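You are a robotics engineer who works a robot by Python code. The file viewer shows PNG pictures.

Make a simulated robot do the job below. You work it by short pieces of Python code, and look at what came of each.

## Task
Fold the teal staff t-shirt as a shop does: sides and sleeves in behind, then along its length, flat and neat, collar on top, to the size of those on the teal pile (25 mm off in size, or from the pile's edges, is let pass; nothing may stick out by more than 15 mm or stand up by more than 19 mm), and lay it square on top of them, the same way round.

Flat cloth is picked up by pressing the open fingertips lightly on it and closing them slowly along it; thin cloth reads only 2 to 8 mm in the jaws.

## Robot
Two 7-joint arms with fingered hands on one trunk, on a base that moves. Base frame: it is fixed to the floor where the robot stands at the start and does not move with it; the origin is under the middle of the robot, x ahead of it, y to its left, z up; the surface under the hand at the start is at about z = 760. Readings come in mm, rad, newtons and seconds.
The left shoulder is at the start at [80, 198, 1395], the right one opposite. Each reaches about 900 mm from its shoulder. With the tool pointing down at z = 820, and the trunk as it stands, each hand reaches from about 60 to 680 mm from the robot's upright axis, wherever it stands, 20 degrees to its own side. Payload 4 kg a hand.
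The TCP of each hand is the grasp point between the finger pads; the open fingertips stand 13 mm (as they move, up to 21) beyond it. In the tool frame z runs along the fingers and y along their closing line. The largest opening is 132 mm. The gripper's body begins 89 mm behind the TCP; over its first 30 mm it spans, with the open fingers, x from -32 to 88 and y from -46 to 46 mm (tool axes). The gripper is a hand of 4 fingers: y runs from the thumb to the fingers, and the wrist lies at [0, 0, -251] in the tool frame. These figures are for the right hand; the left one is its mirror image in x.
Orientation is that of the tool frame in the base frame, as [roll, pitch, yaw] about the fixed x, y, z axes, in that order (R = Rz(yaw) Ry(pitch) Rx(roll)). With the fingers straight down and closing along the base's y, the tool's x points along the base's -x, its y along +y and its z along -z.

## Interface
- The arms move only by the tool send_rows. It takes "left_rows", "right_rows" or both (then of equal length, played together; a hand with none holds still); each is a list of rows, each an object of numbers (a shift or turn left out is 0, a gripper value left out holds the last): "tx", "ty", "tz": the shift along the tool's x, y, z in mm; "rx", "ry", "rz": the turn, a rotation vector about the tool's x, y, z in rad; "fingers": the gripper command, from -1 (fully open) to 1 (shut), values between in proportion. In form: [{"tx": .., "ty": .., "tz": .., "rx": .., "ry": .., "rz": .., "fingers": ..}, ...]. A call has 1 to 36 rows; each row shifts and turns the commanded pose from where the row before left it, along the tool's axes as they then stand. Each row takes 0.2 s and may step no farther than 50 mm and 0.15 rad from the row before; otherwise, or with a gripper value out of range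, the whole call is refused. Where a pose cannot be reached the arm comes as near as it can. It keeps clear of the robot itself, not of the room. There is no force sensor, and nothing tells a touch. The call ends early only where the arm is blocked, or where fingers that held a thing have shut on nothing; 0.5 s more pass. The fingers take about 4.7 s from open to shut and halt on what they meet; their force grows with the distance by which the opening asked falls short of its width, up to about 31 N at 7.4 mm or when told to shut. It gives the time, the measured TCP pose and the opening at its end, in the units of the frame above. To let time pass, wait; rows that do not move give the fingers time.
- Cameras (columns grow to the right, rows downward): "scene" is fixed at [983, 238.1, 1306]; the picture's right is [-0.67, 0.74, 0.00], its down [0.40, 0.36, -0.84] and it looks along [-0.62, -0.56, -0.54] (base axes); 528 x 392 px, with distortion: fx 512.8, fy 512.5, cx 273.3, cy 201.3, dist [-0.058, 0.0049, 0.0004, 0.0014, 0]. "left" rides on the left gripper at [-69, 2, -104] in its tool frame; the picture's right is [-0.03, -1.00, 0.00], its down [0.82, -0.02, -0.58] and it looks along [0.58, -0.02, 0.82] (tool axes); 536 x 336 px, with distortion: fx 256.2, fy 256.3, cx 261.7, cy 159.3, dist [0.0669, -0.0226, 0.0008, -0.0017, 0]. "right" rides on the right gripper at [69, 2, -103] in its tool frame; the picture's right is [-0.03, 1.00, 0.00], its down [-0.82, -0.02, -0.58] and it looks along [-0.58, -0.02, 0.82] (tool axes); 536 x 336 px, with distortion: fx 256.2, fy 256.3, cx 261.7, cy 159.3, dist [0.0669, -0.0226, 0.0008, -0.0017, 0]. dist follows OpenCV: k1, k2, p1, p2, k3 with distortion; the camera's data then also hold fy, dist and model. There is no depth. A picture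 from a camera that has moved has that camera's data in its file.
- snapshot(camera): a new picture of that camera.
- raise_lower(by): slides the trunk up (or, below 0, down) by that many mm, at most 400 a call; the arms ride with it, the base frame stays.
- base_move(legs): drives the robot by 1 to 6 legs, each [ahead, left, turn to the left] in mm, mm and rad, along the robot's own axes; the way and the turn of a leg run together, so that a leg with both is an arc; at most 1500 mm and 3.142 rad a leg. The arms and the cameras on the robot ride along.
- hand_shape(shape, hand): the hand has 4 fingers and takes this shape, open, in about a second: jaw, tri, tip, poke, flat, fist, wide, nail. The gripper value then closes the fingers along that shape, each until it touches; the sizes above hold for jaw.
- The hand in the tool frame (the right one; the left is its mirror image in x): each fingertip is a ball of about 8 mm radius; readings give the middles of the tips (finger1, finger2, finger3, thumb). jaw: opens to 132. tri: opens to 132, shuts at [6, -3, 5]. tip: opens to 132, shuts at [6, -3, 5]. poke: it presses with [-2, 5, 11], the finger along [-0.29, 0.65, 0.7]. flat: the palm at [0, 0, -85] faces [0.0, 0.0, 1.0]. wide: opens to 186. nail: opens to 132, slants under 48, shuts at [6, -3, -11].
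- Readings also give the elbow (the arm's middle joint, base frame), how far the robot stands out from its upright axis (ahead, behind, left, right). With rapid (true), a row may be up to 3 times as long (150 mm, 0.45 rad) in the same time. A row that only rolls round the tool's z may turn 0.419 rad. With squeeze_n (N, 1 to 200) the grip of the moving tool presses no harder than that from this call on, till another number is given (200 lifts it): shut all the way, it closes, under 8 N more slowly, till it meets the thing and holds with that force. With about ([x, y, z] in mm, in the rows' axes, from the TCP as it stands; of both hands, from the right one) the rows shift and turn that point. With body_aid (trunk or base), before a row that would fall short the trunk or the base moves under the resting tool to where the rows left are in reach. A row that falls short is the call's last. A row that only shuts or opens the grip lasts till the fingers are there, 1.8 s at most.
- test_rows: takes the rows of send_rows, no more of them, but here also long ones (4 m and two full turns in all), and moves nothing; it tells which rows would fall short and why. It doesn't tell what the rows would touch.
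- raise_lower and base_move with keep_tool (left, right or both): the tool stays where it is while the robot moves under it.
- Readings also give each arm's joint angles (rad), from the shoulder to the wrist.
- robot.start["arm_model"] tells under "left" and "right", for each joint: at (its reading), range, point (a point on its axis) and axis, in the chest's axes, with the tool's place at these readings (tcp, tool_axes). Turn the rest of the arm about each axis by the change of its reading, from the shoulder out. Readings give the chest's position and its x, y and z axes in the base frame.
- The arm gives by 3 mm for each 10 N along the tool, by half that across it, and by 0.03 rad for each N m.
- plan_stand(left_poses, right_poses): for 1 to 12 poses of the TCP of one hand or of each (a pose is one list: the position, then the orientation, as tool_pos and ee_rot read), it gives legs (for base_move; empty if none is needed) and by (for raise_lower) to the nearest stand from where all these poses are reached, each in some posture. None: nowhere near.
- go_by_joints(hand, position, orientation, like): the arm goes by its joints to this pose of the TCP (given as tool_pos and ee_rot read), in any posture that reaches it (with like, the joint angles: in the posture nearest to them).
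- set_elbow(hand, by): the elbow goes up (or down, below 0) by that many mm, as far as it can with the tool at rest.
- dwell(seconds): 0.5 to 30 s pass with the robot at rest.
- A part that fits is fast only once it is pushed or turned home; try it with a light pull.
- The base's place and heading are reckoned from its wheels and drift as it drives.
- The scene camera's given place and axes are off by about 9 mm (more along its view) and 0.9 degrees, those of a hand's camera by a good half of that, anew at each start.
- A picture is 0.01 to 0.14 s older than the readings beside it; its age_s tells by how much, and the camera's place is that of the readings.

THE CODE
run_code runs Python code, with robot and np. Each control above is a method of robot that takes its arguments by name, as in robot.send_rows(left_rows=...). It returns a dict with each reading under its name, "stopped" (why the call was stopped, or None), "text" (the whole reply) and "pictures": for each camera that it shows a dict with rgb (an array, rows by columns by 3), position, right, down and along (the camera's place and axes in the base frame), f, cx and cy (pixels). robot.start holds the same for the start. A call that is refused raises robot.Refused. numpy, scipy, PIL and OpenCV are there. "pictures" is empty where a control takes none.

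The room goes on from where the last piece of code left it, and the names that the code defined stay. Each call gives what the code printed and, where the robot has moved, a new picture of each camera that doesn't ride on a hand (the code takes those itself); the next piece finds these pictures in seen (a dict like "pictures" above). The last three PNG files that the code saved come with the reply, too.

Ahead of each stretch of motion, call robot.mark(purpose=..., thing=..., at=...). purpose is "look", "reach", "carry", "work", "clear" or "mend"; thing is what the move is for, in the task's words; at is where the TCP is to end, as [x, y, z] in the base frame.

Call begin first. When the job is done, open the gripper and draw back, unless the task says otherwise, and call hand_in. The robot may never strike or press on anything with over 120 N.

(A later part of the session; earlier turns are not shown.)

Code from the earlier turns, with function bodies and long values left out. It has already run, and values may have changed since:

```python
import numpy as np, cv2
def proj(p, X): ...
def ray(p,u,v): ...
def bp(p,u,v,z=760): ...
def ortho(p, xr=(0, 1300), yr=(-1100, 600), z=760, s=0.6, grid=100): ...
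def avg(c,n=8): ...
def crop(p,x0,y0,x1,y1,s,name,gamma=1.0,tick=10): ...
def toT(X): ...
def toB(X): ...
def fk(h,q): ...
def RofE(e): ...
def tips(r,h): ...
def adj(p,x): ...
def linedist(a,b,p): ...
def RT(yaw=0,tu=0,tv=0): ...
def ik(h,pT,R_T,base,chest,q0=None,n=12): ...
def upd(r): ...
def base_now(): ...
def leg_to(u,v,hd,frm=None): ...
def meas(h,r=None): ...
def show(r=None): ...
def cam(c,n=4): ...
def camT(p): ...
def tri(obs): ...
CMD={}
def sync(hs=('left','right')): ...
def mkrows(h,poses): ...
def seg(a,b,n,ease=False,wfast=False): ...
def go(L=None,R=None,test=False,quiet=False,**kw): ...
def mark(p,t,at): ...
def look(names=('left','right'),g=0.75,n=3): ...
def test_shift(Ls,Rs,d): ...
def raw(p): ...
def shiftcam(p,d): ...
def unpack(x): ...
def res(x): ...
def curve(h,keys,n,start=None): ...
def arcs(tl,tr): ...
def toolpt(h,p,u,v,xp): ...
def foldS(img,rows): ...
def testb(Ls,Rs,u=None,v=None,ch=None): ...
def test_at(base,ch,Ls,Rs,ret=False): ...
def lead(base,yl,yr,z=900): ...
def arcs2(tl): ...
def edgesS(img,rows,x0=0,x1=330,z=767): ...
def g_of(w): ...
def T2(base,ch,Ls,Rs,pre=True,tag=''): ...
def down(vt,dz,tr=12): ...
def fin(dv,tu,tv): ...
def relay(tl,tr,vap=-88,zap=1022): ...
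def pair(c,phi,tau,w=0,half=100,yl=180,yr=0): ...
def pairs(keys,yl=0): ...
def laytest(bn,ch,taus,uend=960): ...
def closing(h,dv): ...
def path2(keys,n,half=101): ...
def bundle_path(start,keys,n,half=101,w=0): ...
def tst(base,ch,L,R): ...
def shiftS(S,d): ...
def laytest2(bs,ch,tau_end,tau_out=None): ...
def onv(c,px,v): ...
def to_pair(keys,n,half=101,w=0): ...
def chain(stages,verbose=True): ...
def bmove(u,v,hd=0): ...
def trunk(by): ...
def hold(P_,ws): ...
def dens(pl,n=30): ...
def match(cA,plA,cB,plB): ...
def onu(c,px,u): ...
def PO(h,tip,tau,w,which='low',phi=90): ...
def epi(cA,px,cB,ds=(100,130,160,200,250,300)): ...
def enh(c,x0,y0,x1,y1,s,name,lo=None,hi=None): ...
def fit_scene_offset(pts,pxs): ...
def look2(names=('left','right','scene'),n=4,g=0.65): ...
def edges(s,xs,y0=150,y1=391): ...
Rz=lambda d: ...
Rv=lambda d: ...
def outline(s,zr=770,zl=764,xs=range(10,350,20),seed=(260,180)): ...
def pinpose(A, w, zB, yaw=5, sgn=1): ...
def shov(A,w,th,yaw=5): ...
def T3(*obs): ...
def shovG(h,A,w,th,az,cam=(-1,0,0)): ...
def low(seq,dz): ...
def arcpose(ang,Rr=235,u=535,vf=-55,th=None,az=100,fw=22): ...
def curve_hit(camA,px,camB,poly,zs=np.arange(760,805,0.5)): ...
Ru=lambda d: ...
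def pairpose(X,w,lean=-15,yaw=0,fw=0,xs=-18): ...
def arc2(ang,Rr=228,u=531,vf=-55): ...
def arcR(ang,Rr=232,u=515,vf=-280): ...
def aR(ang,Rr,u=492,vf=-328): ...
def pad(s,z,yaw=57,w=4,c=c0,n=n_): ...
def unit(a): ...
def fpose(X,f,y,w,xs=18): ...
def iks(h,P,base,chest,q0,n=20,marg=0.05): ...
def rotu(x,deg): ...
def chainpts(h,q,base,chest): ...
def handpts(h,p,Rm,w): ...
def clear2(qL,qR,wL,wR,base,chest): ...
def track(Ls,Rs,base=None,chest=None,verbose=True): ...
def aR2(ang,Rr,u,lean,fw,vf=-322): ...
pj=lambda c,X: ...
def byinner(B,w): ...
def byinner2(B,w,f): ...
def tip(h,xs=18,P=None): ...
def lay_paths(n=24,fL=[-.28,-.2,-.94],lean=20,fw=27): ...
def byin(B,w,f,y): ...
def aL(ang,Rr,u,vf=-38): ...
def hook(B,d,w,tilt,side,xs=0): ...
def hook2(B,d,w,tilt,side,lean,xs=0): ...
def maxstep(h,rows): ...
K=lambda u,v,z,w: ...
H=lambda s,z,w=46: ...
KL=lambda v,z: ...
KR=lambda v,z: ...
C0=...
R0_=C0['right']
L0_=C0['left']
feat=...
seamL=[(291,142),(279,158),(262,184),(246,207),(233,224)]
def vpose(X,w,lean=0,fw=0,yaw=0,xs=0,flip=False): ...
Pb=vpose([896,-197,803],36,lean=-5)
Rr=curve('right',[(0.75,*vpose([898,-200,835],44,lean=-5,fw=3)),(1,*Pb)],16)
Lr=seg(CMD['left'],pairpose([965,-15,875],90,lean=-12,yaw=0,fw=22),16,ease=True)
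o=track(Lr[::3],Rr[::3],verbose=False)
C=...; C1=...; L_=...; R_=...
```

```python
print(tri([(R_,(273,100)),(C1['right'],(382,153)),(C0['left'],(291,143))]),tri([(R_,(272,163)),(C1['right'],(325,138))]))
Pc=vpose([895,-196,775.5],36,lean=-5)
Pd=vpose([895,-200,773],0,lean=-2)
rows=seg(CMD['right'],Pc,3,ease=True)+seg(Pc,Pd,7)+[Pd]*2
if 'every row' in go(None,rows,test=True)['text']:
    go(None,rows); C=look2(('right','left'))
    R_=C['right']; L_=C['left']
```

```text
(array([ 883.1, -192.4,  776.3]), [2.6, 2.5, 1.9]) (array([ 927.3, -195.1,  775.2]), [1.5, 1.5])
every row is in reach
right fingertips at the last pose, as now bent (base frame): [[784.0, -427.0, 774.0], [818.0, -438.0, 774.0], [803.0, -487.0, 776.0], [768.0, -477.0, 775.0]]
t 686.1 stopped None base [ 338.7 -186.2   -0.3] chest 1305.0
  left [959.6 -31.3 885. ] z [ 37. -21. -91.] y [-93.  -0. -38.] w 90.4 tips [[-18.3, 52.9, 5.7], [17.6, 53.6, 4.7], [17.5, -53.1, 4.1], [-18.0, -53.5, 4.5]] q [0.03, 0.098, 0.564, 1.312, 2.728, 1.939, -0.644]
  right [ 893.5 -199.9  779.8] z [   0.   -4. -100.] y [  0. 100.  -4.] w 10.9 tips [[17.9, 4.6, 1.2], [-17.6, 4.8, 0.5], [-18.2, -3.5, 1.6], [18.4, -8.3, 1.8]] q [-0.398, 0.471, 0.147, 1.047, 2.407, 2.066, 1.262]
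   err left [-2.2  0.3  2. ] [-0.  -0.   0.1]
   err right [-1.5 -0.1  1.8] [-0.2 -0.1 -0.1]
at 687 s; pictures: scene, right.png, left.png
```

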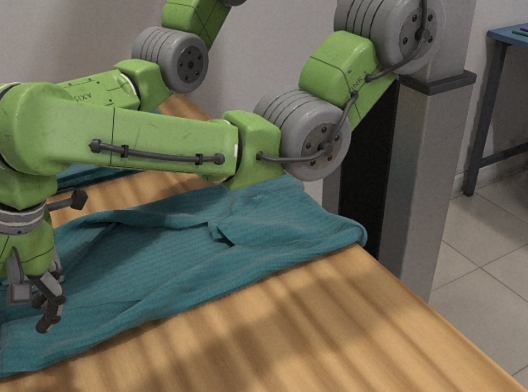

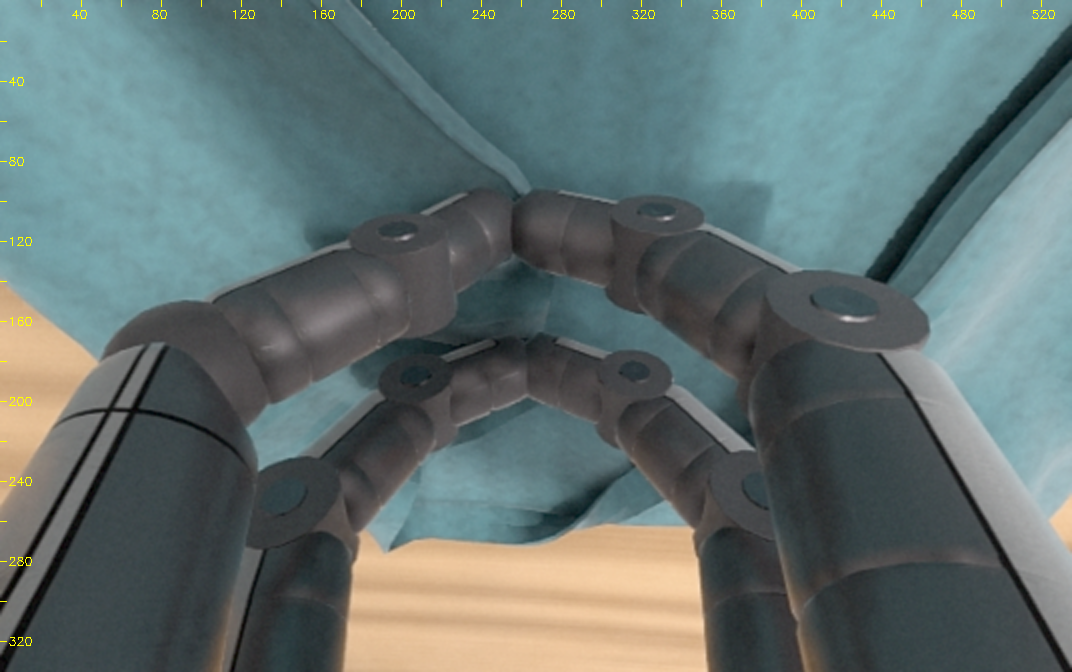

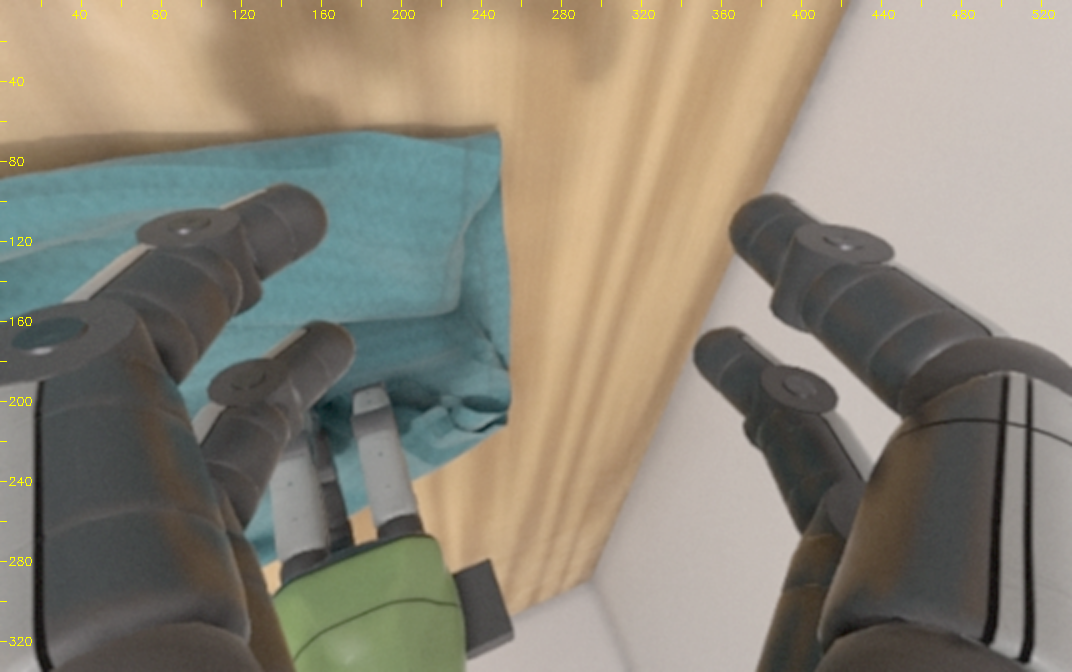

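```python
Pe=vpose([902,-215,820],0,lean=-2,fw=3)
rows=seg(CMD['right'],Pe,5,ease=True)
mark('work','right side flap of the teal t-shirt',Pe[0])
go(None,rows); C=look2(('right','left','scene'))
R_=C['right']; L_=C['left']; enh(R_,100,0,440,240,3,'b.png'); enh(L_,100,80,440,300,3,'c.png')
```

```text
t 689.0 stopped None base [ 338.7 -186.2   -0.3] chest 1305.0
  left [959.5 -31.4 885.1] z [ 37. -21. -91.] y [-93.  -0. -38.] w 90.4 tips [[-18.3, 52.9, 5.7], [17.6, 53.6, 4.7], [17.5, -53.1, 4.1], [-18.0, -53.5, 4.5]] q [0.03, 0.098, 0.564, 1.312, 2.73, 1.939, -0.644]
  right [ 900.  -215.5  827.4] z [   6.   -3. -100.] y [  0. 100.  -3.] w 10.9 tips [[17.9, 4.6, 1.2], [-17.6, 4.8, 0.5], [-18.2, -3.5, 1.6], [18.4, -8.3, 1.8]] q [-0.372, 0.38, 0.269, 1.176, 2.29, 2.234, 1.129]
   err left [-2.2  0.2  2.1] [-0.  -0.   0.1]
   err right [-1.7 -0.7  2.4] [ 0.  -0.2  0. ]
at 691 s; pictures: scene, scene.png, b.png, c.png
```

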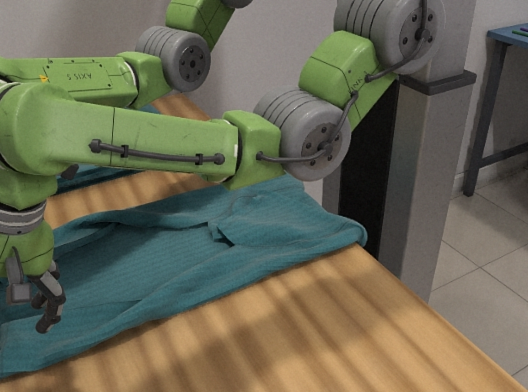

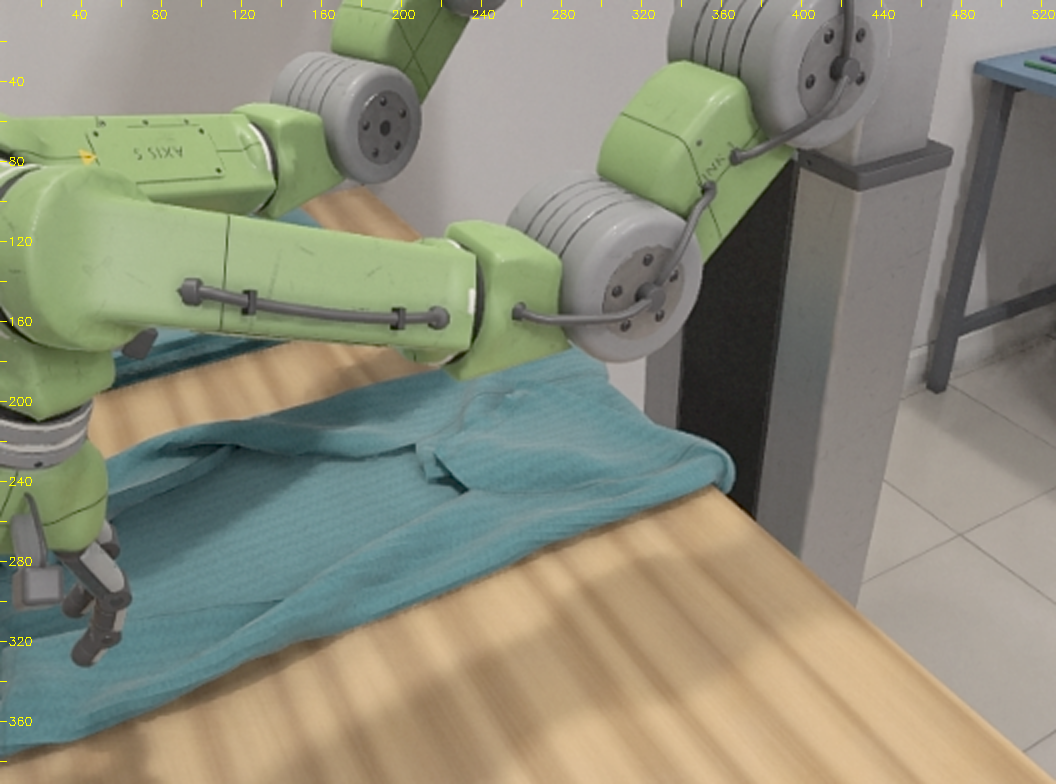

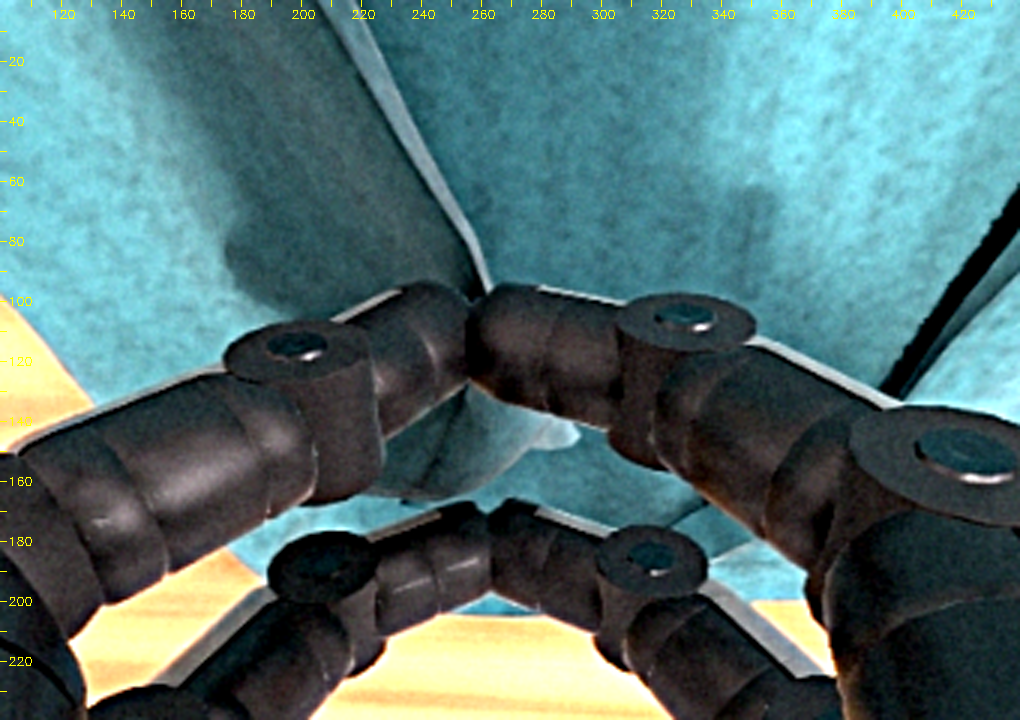

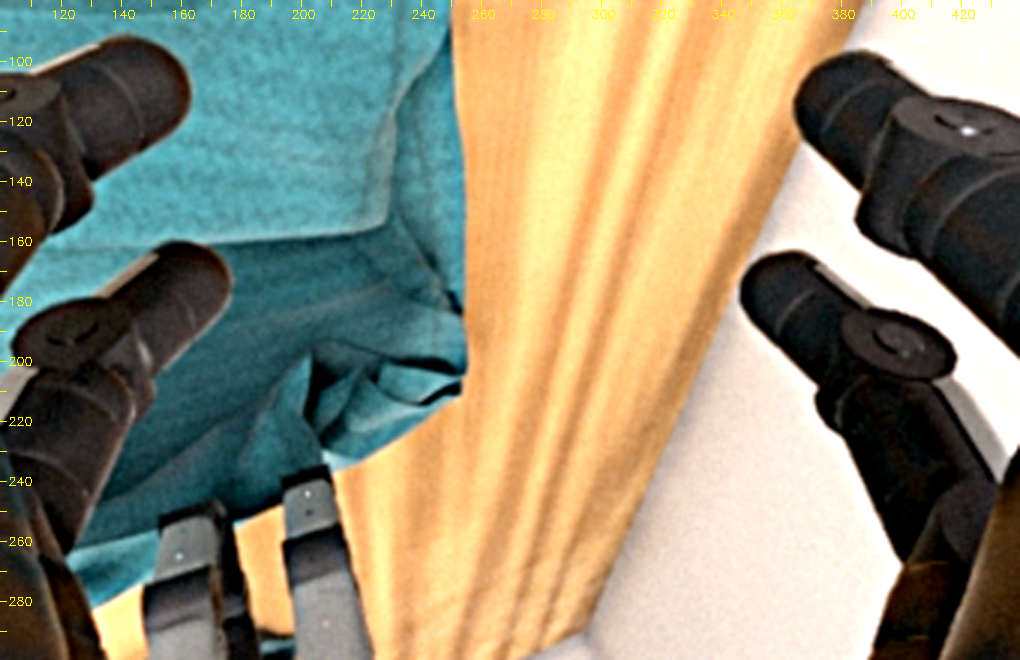

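```python
V=lambda X,w=0,lean=0,fw=10: vpose(X,w,lean=lean,fw=fw,xs=18)
rows=curve('right',[(0.5,*V([908,-268,860],lean=0,fw=8)),(1,*V([938,-318,876],lean=4,fw=12))],11)
if 'every row' in go(None,rows,test=True)['text']:
    mark('work','right side flap of the teal t-shirt',rows[-1][0])
    go(None,rows); C=look2(('right','left','scene'))
    R_=C['right']; L_=C['left']; S=C['scene']
```

```text
every row is in reach
right fingertips at the last pose, as now bent (base frame): [[799.0, -578.0, 882.0], [833.0, -588.0, 890.0], [830.0, -597.0, 889.0], [796.0, -590.0, 880.0]]
t 697.2 stopped None base [ 338.7 -186.2   -0.3] chest 1305.0
  left [959.6 -31.7 885. ] z [ 37. -21. -91.] y [-93.  -0. -38.] w 90.4 tips [[-18.3, 52.9, 5.7], [17.6, 53.6, 4.7], [17.5, -53.1, 4.1], [-18.0, -53.5, 4.5]] q [0.03, 0.098, 0.564, 1.312, 2.728, 1.939, -0.644]
  right [ 952.8 -318.9  886.4] z [ 21.   7. -98.] y [ -1. 100.   7.] w 10.9 tips [[17.9, 4.6, 1.2], [-17.6, 4.8, 0.5], [-18.2, -3.5, 1.6], [18.4, -8.3, 1.8]] q [-0.11, 0.326, 0.363, 1.311, 2.393, 2.225, 0.892]
   err left [-2.1 -0.1  2. ] [-0.  -0.   0.1]
   err right [-1.7 -0.5  1.8] [-0.2 -0.1 -0.2]
at 698 s; pictures: scene, right.png, left.png, scene.png
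```

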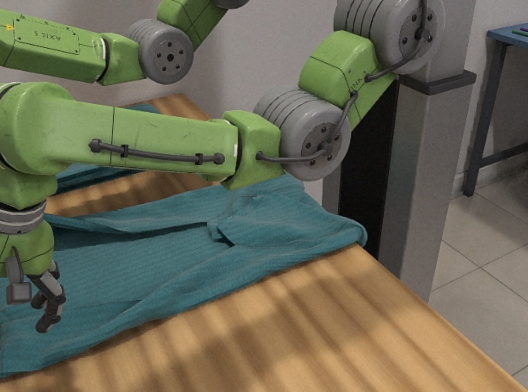

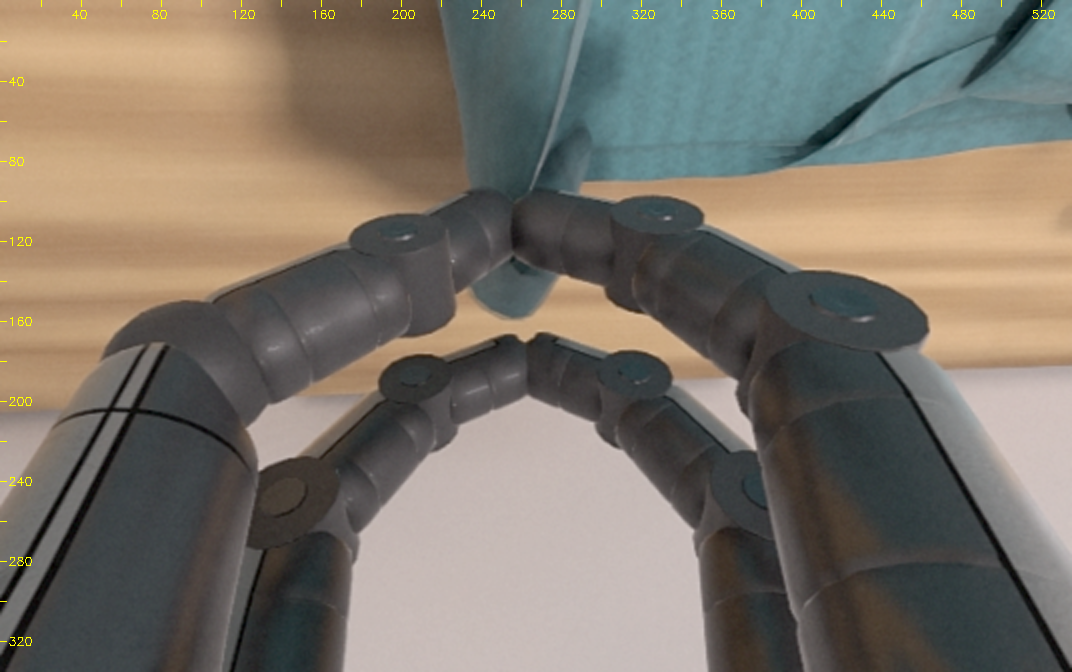

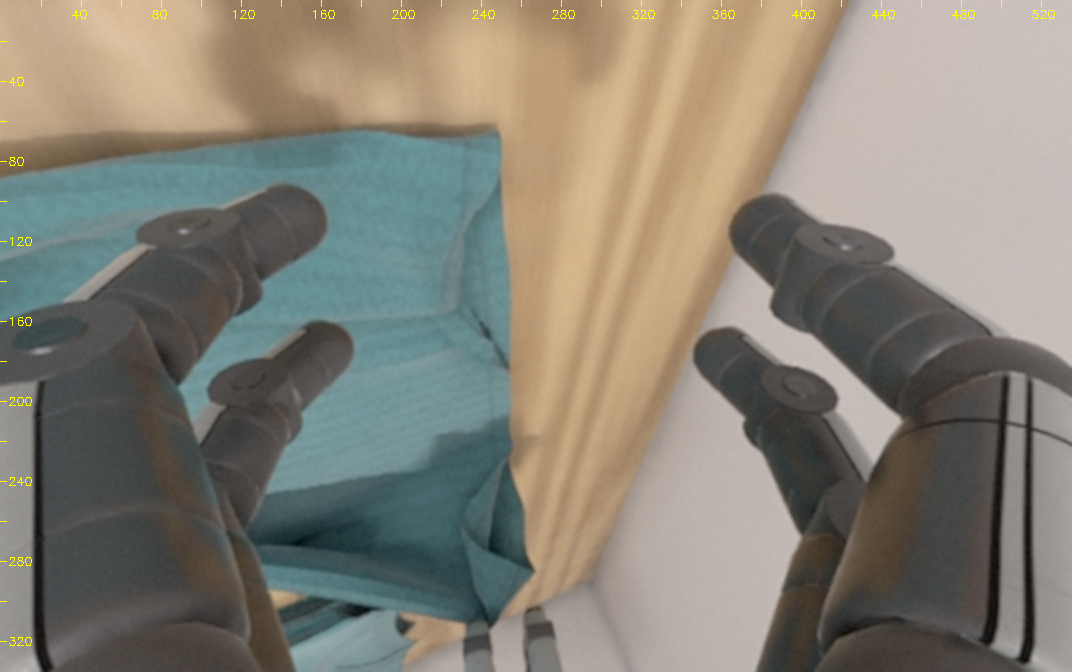

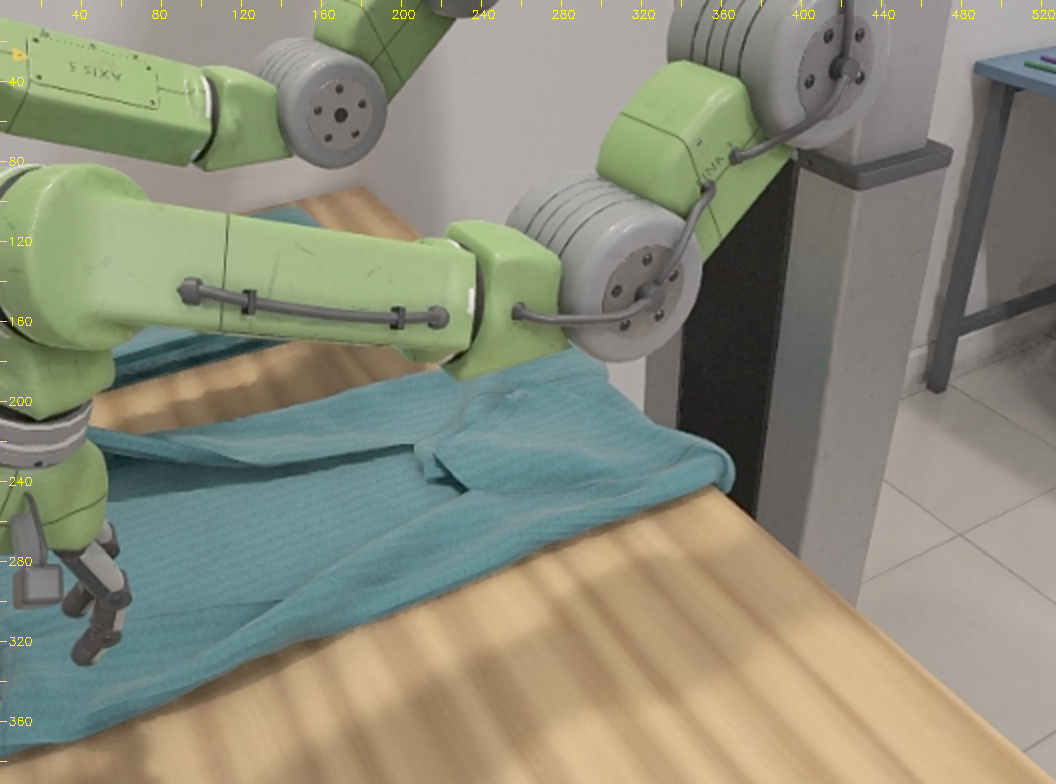

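```python
enh(L_,120,140,320,336,6,'c.png'); enh(R_,200,0,536,170,3,'b.png')
print('corner',tri([(L_,(230,262)),(R_,(291,62))]))
print('hem',[bp(R_,*p,763) for p in [(295,89),(340,88),(400,84),(470,76),(535,70)]])
print('pleat',[bp(R_,*p,770) for p in [(400,80),(420,62),(455,35),(497,18),(480,43),(510,10)]])
```

```text
corner (array([ 943.7, -296.5,  824.4]), [0.9, 0.9])
hem [array([1002.6, -279.6,  763. ]), array([1004.1, -237.3,  763. ]), array([1003.7, -181.4,  763. ]), array([ 999.8, -119.1,  763. ]), array([997.4, -61.1, 763. ])]
pleat [array([ 995.1, -187.9,  770. ]), array([ 979.2, -177.5,  770. ]), array([ 958.6, -159.8,  770. ]), array([ 947.8, -134.4,  770. ]), array([ 966.1, -135.6,  770. ]), array([ 942.7, -128.2,  770. ])]
at 698 s; pictures: c.png, b.png
```

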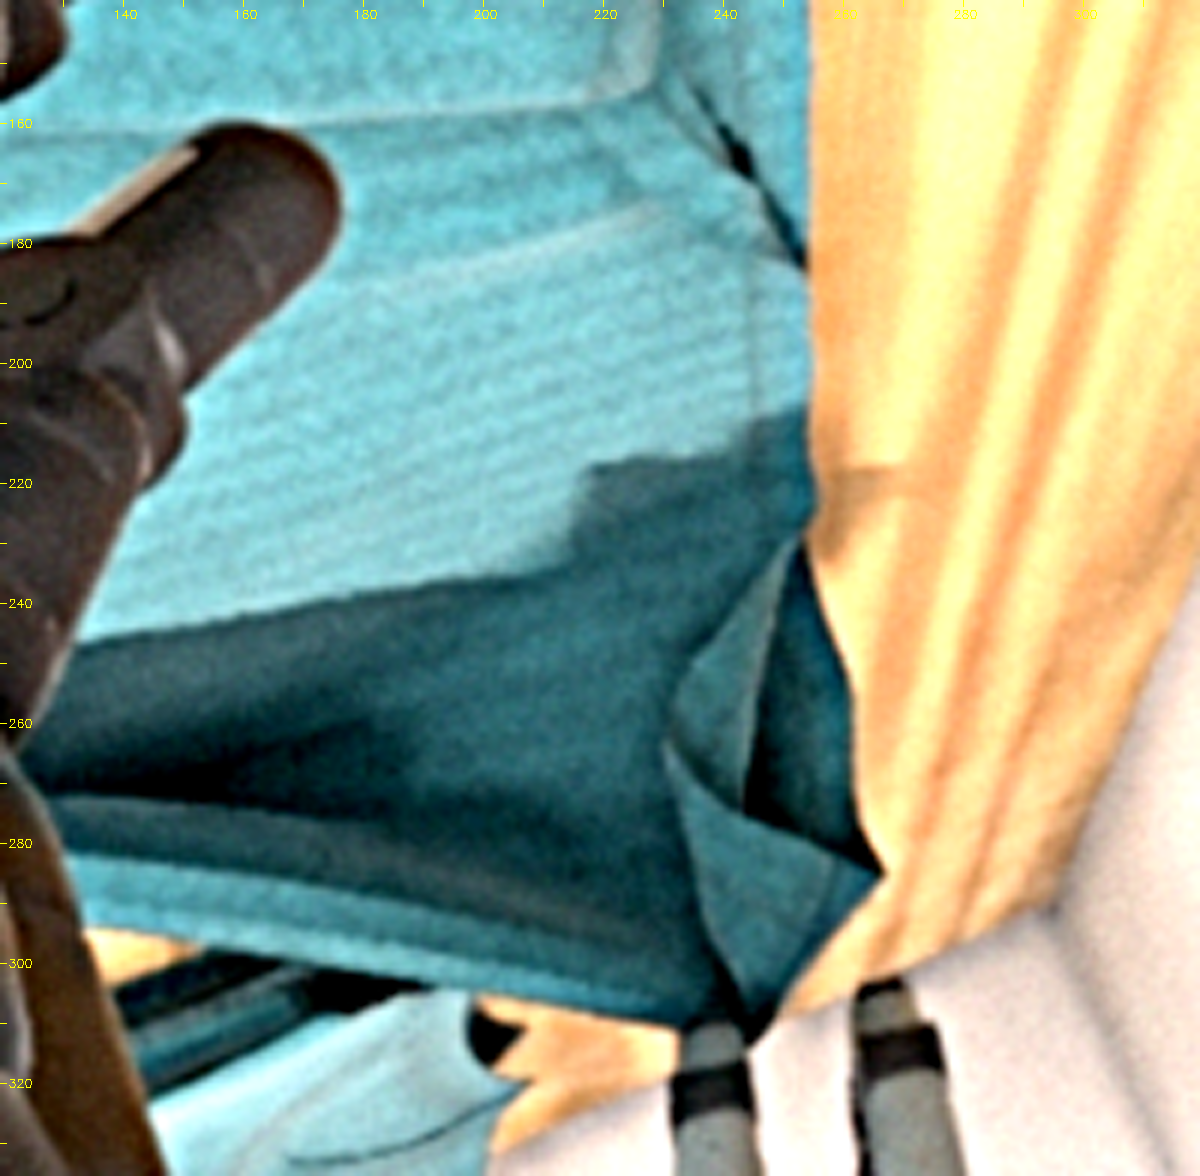

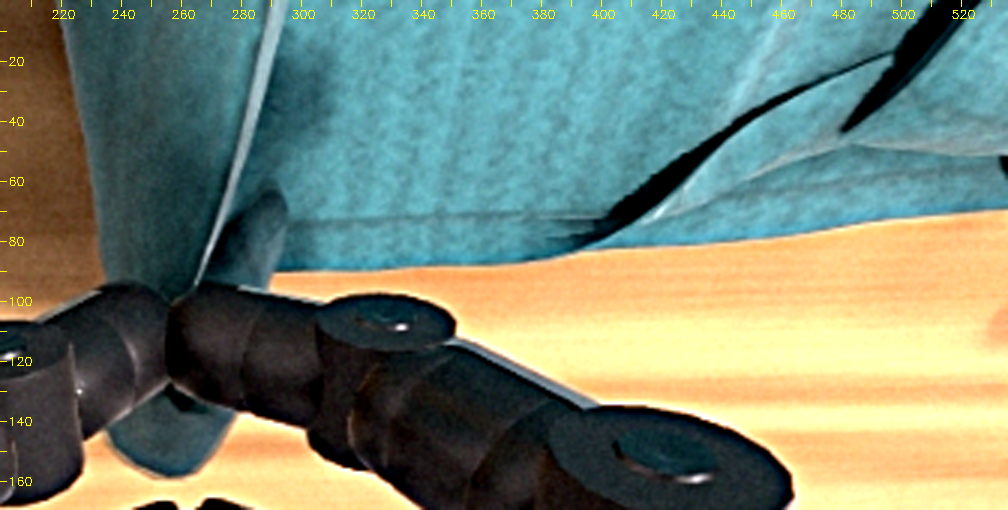

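```python
keys=[]
for t,a in [(0.25,70),(0.5,48),(0.75,27),(1,9)]:
    Rr_=np.interp(a,[9,90],[106,110]); keys.append((t,*V([np.interp(a,[9,50,90],[963,952,938]),-315+Rr_*np.cos(np.radians(a)),766+Rr_*np.sin(np.radians(a))],lean=np.interp(a,[9,90],[-8,4]),fw=np.interp(a,[9,90],[14,12]))))
rows=curve('right',keys,12)
o=track([CMD['left']]*4,rows[2::3],verbose=False); print([int(x[4][0]) for x in o])
if min(x[4][0] for x in o)>10 and 'every row' in go(None,rows,test=True)['text']:
    mark('work','right side flap of the teal t-shirt',rows[-1][0])
    go(None,rows); C=look2(('right','left','scene'))
    R_=C['right']; L_=C['left']; S=C['scene']
```

```text
[165, 124, 88, 64]
every row is in reach
right fingertips at the last pose, as now bent (base frame): [[856.0, -482.0, 788.0], [889.0, -492.0, 797.0], [886.0, -500.0, 798.0], [852.0, -494.0, 789.0]]
t 700.6 stopped None base [ 338.7 -186.2   -0.3] chest 1305.0
  left [959.7 -31.1 885. ] z [ 37. -21. -91.] y [-93.  -0. -38.] w 90.4 tips [[-18.3, 52.9, 5.7], [17.6, 53.6, 4.7], [17.5, -53.1, 4.1], [-18.0, -53.5, 4.5]] q [0.03, 0.098, 0.565, 1.312, 2.728, 1.939, -0.644]
  right [ 977.8 -208.7  794.2] z [ 24. -14. -96.] y [  4.  99. -14.] w 8.8 tips [[18.3, 3.8, 1.2], [-17.6, 4.8, 0.5], [-18.2, -3.5, 1.6], [18.4, -8.0, 3.8]] q [-0.412, 0.625, 0.061, 0.922, 2.379, 1.728, 1.477]
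   err left [-2.1  0.4  2. ] [-0.  -0.   0.1]
   err right [-1.5  0.9  2.5] [-0.3 -0.2 -0.2]
at 701 s; pictures: scene, right.png, left.png, scene.png
```

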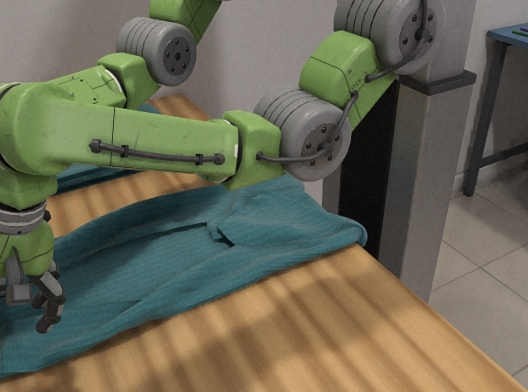

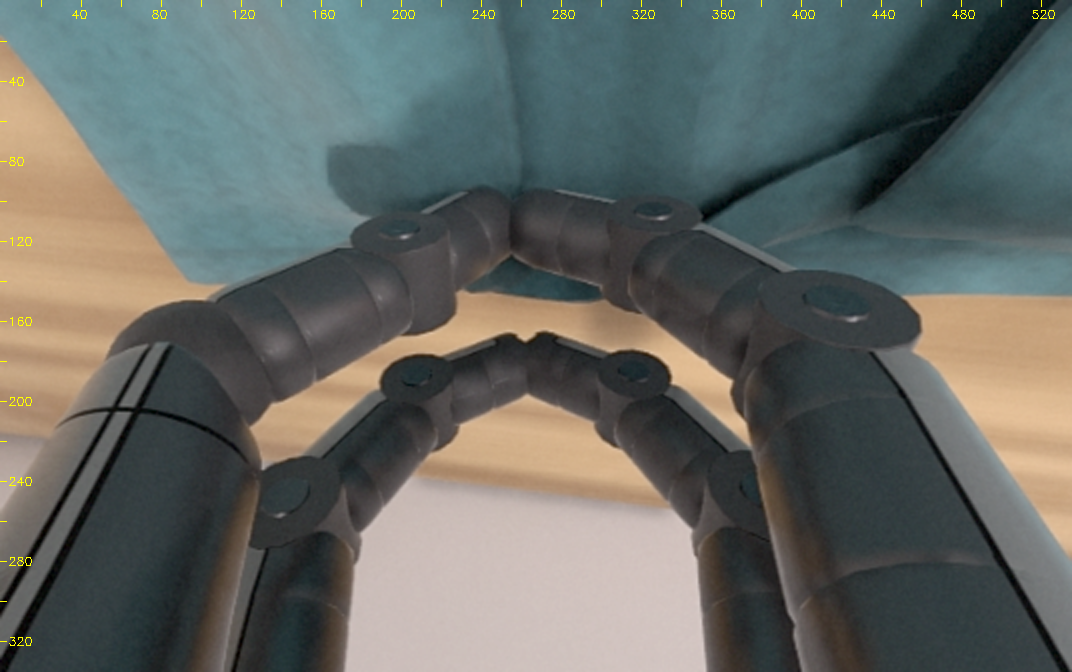

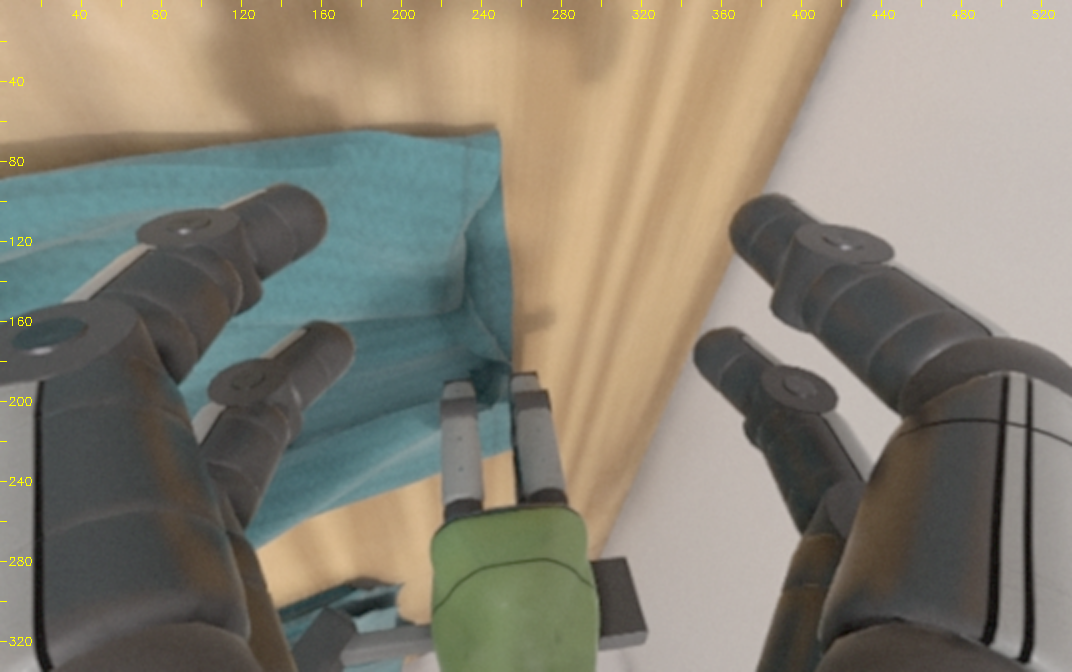

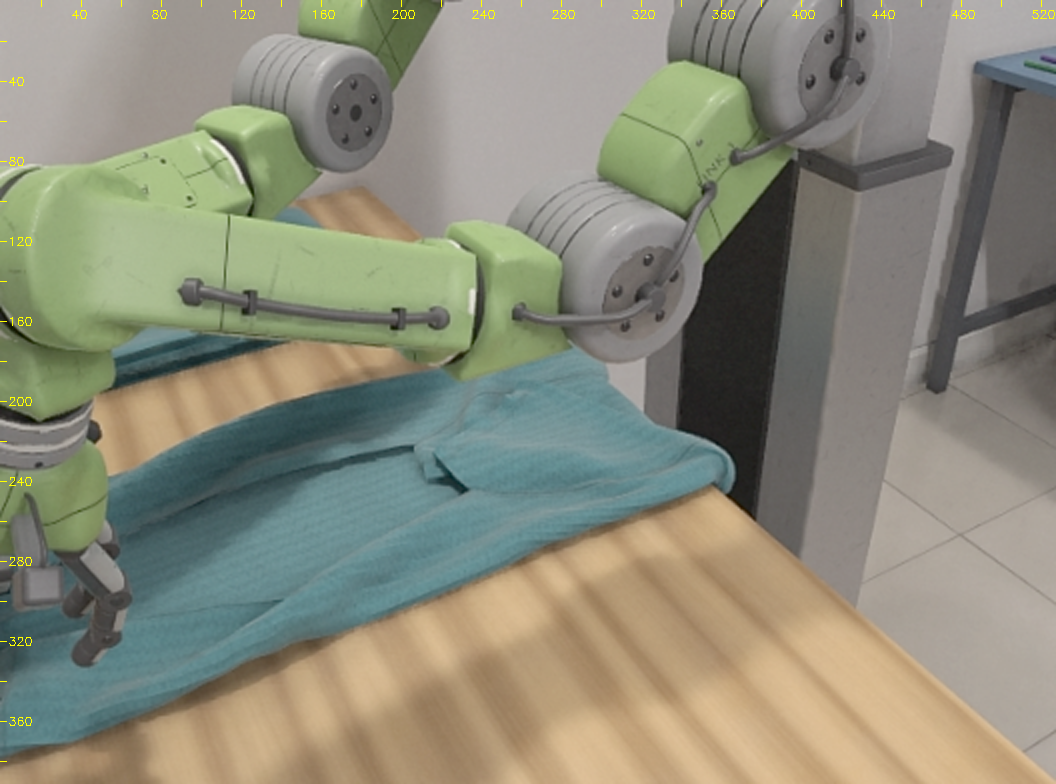

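```python
print('R fold',[bp(R_,*p,769) for p in [(94,139),(70,106),(35,62),(2,17)]])
print('R fold scene',[bp(S,*p,780) for p in [(60,238),(100,215),(140,202),(190,190),(230,182)]])
print('R fold L',[bp(L_,*p,780) for p in [(130,272),(160,252),(215,235),(255,226)]])
print('seam',[bp(S,*p,775) for p in [(60,266),(100,248),(150,233),(205,222)]],[bp(R_,*p,775) for p in [(245,5),(258,70)]])
enh(S,40,170,260,300,5,'a.png')
```

```text
R fold [array([1005.8, -322.9,  769. ]), array([ 979.4, -321.4,  769. ]), array([ 953.1, -321.5,  769. ]), array([ 932.7, -320.3,  769. ])]
R fold scene [array([ 851.2, -287. ,  780. ]), array([ 774.6, -321.3,  780. ]), array([ 698.8, -326.1,  780. ]), array([ 602.4, -318.1,  780. ]), array([ 523.2, -306. ,  780. ])]
R fold L [array([ 815.3, -312.3,  780. ]), array([ 859.6, -287.6,  780. ]), array([ 933.6, -294.2,  780. ]), array([ 995.5, -309.5,  780. ])]
seam [array([ 865.1, -218. ,  775. ]), array([ 797.6, -232.1,  775. ]), array([ 712. , -230.3,  775. ]), array([ 617.3, -212.6,  775. ])] [array([ 925.6, -213.9,  775. ]), array([ 949.9, -211.1,  775. ])]
at 701 s; pictures: a.png
```

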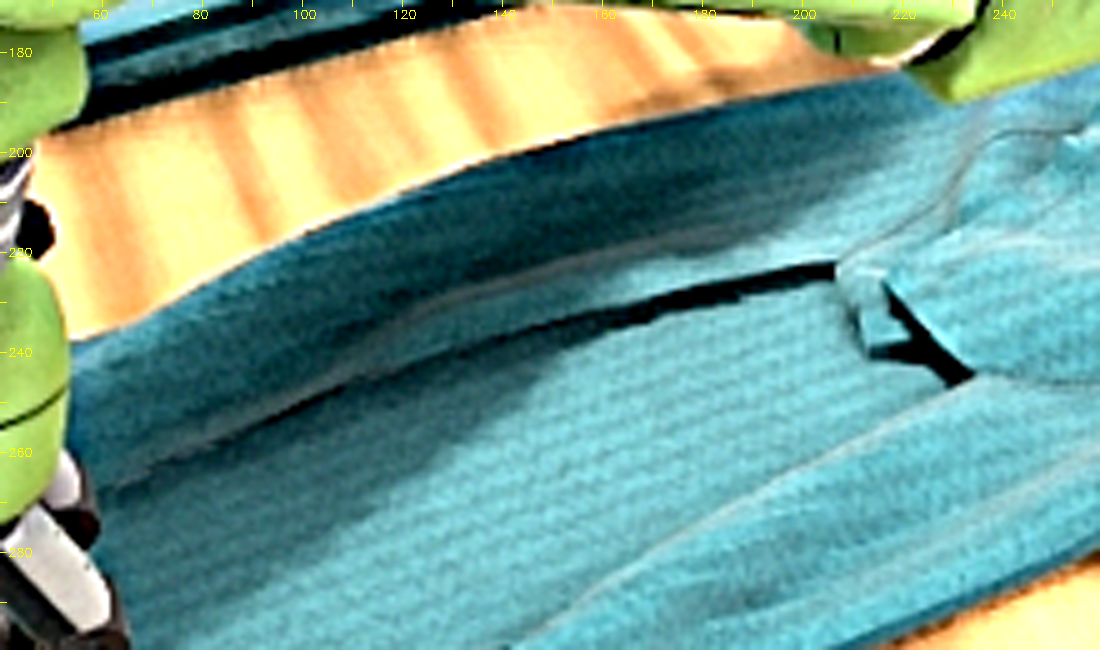

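```python
P0=V([964,-197,780],0,lean=-6,fw=14); P1=V([964,-197,782],26,lean=-6,fw=14)
rows=seg(CMD['right'],P0,2)+seg(P0,P1,4)+[P1]
mark('work','right side flap of the teal t-shirt',P0[0]); go(None,rows,quiet=True)
Rr=curve('right',[(0.25,*V([958,-200,825],34,lean=-4,fw=14)),(1,*pairpose([930,-340,880],80,lean=12,yaw=-30,fw=18,xs=18))],16)
VL=lambda X,w=0,lean=0,fw=0,yaw=0,xs=18: vpose(X,w,lean=lean,fw=fw,yaw=yaw,xs=xs,flip=True)
Pb=VL([930,-132,808],38,lean=5,fw=4,yaw=-16)
Lr=curve('left',[(0.78,*VL([932,-112,845],48,lean=3,fw=8,yaw=-22)),(1,*Pb)],16)
print(maxstep('left',Lr),maxstep('right',Rr))
o=track(Lr[::3],Rr[::3],verbose=False); print([int(x[4][0]) for x in o])
if min(x[4][0] for x in o)>10 and 'every row' in go(Lr,Rr,test=True)['text']:
    mark('reach','left side flap of the teal t-shirt',Pb[0])
    go(Lr,Rr); C=look2(('right','scene','left'))
    S=C['scene']; R_=C['right']; L_=C['left']; enh(R_,0,0,536,336,2,'b.png'); enh(L_,0,0,536,336,2,'c.png')
```

```text
(np.float64(13.624752701436199), np.float64(0.09985929279516208)) (np.float64(17.90073689774433), np.float64(0.09059825726482605))
[54, 40, 32, 31, 39, 79]
every row is in reach
left fingertips at the last pose, as now bent (base frame): [[788.0, -426.0, 801.0], [818.0, -446.0, 804.0], [876.0, -358.0, 815.0], [846.0, -338.0, 813.0]]
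right fingertips at the last pose, as now bent (base frame): [[771.0, -586.0, 876.0], [794.0, -561.0, 888.0], [821.0, -591.0, 900.0], [798.0, -616.0, 888.0]]
t 708.3 stopped None base [ 338.7 -186.2   -0.3] chest 1305.0
  left [ 910.4 -127.1  812.8] z [ 10.   9. -99.] y [-27. -96. -11.] w 39.1 tips [[-17.7, 26.7, 5.3], [18.2, 27.4, 5.6], [17.9, -26.6, 5.3], [-18.1, -27.4, 4.8]] q [-0.325, 0.3, 0.37, 1.11, 2.299, 2.119, 0.876]
  right [ 932.6 -326.8  893.1] z [ 41.  18. -90.] y [-82.  50. -27.] w 80.2 tips [[18.6, 47.4, 6.6], [-18.1, 48.2, 6.5], [-18.0, -48.8, 6.0], [18.2, -48.0, 6.3]] q [-0.04, 0.056, 0.454, 1.548, 2.651, 1.99, -0.082]
   err left [-1.9  0.3  1. ] [ 0.2 -0.2 -0.2]
   err right [-2.7 -1.1  2.3] [-0.  -0.3  0. ]
at 708 s; pictures: scene, left.png, b.png, c.png
```

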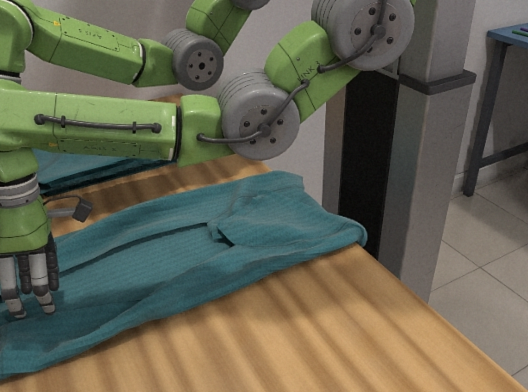

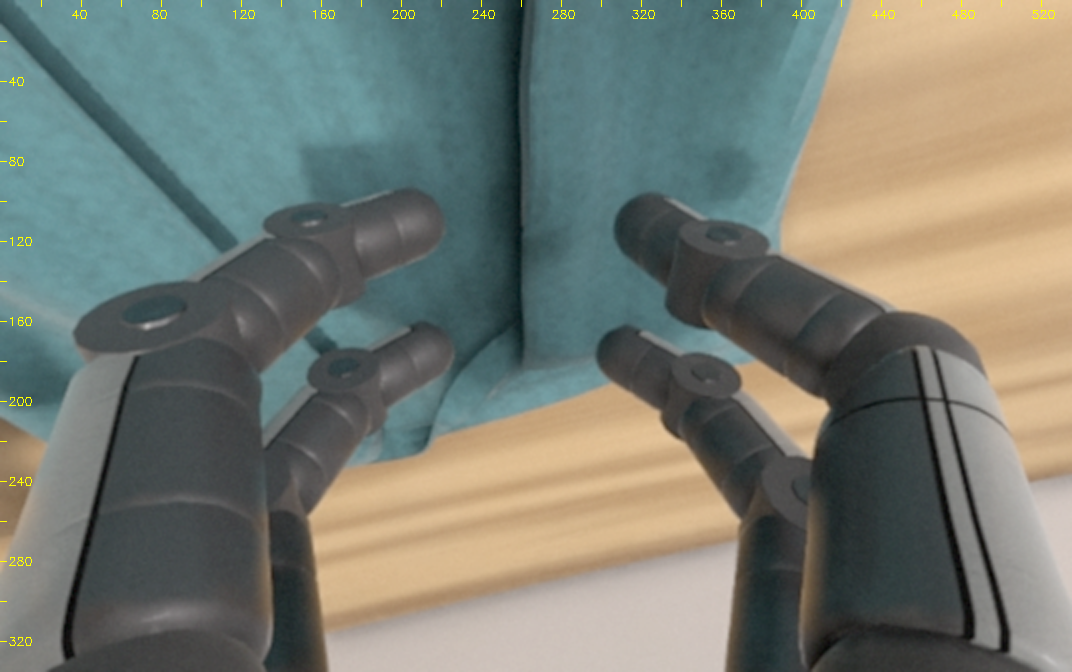

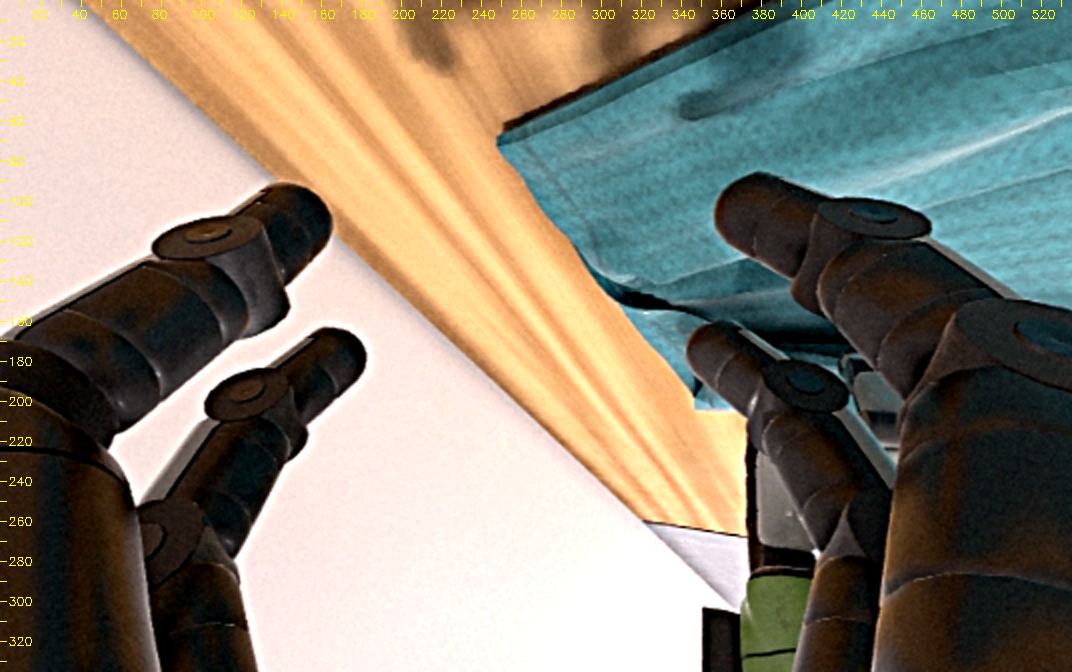

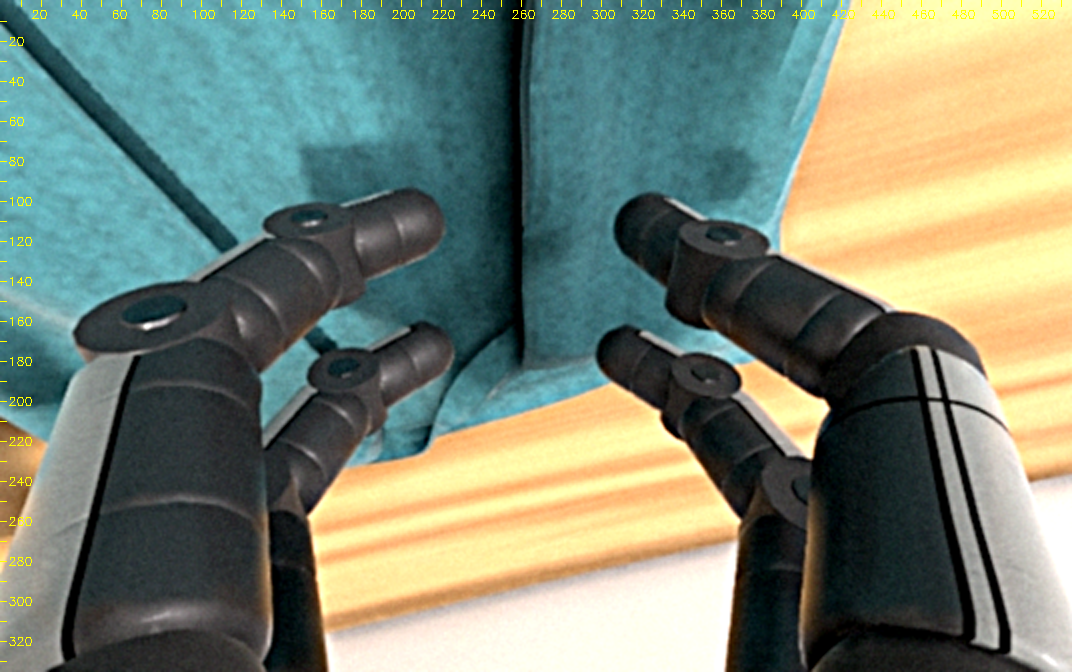

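```python
print([bp(L_,*p,z) for p,z in [((262,60),777),((262,120),777),((262,180),777)]])
Pc=VL([933,-131,782],38,lean=14,fw=3,yaw=-16)
Pd=VL([935,-123,776],0,lean=12,fw=3,yaw=-16)
print([Pc[0]+Pc[1]@[x,y,5] for x in(18,-18) for y in(27,-27)])
rows=seg(CMD['left'],Pc,3,ease=True)+seg(Pc,Pd,7)+[Pd]*2
if 'every row' in go(rows,None,test=True)['text']:
    go(rows,None); C=look2(('right','left'))
    R_=C['right']; L_=C['left']
```

```text
[array([ 880.7, -118. ,  777. ]), array([ 914.4, -126.7,  777. ]), array([ 962.6, -139.1,  777. ])]
[array([ 926.1, -156.2,  775.1]), array([ 939.9, -105.8,  788.9]), array([ 891.6, -146.3,  773.3]), array([905.3, -95.9, 787.1])]
every row is in reach
left fingertips at the last pose, as now bent (base frame): [[810.0, -397.0, 770.0], [840.0, -417.0, 772.0], [869.0, -372.0, 784.0], [839.0, -352.0, 782.0]]
t 710.8 stopped None base [ 338.7 -186.2   -0.3] chest 1305.0
  left [ 915.2 -118.6  781.6] z [ 11.  20. -97.] y [-26. -94. -22.] w 12.2 tips [[-16.9, 5.7, 1.0], [17.8, 6.6, 2.1], [18.2, -6.8, 2.6], [-17.4, -9.5, 2.1]] q [-0.36, 0.361, 0.283, 1.021, 2.258, 1.99, 0.99]
  right [ 932.8 -326.6  893.3] z [ 41.  18. -90.] y [-82.  50. -27.] w 80.2 tips [[18.6, 47.4, 6.6], [-18.1, 48.2, 6.5], [-18.0, -48.8, 6.0], [18.2, -48.0, 6.3]] q [-0.04, 0.058, 0.454, 1.548, 2.651, 1.99, -0.082]
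   err left [-2.   0.4  1.6] [-0.2 -0.2 -0.1]
   err right [-2.4 -0.9  2.5] [-0.  -0.3 -0.1]
at 712 s; pictures: scene, right.png, left.png
```

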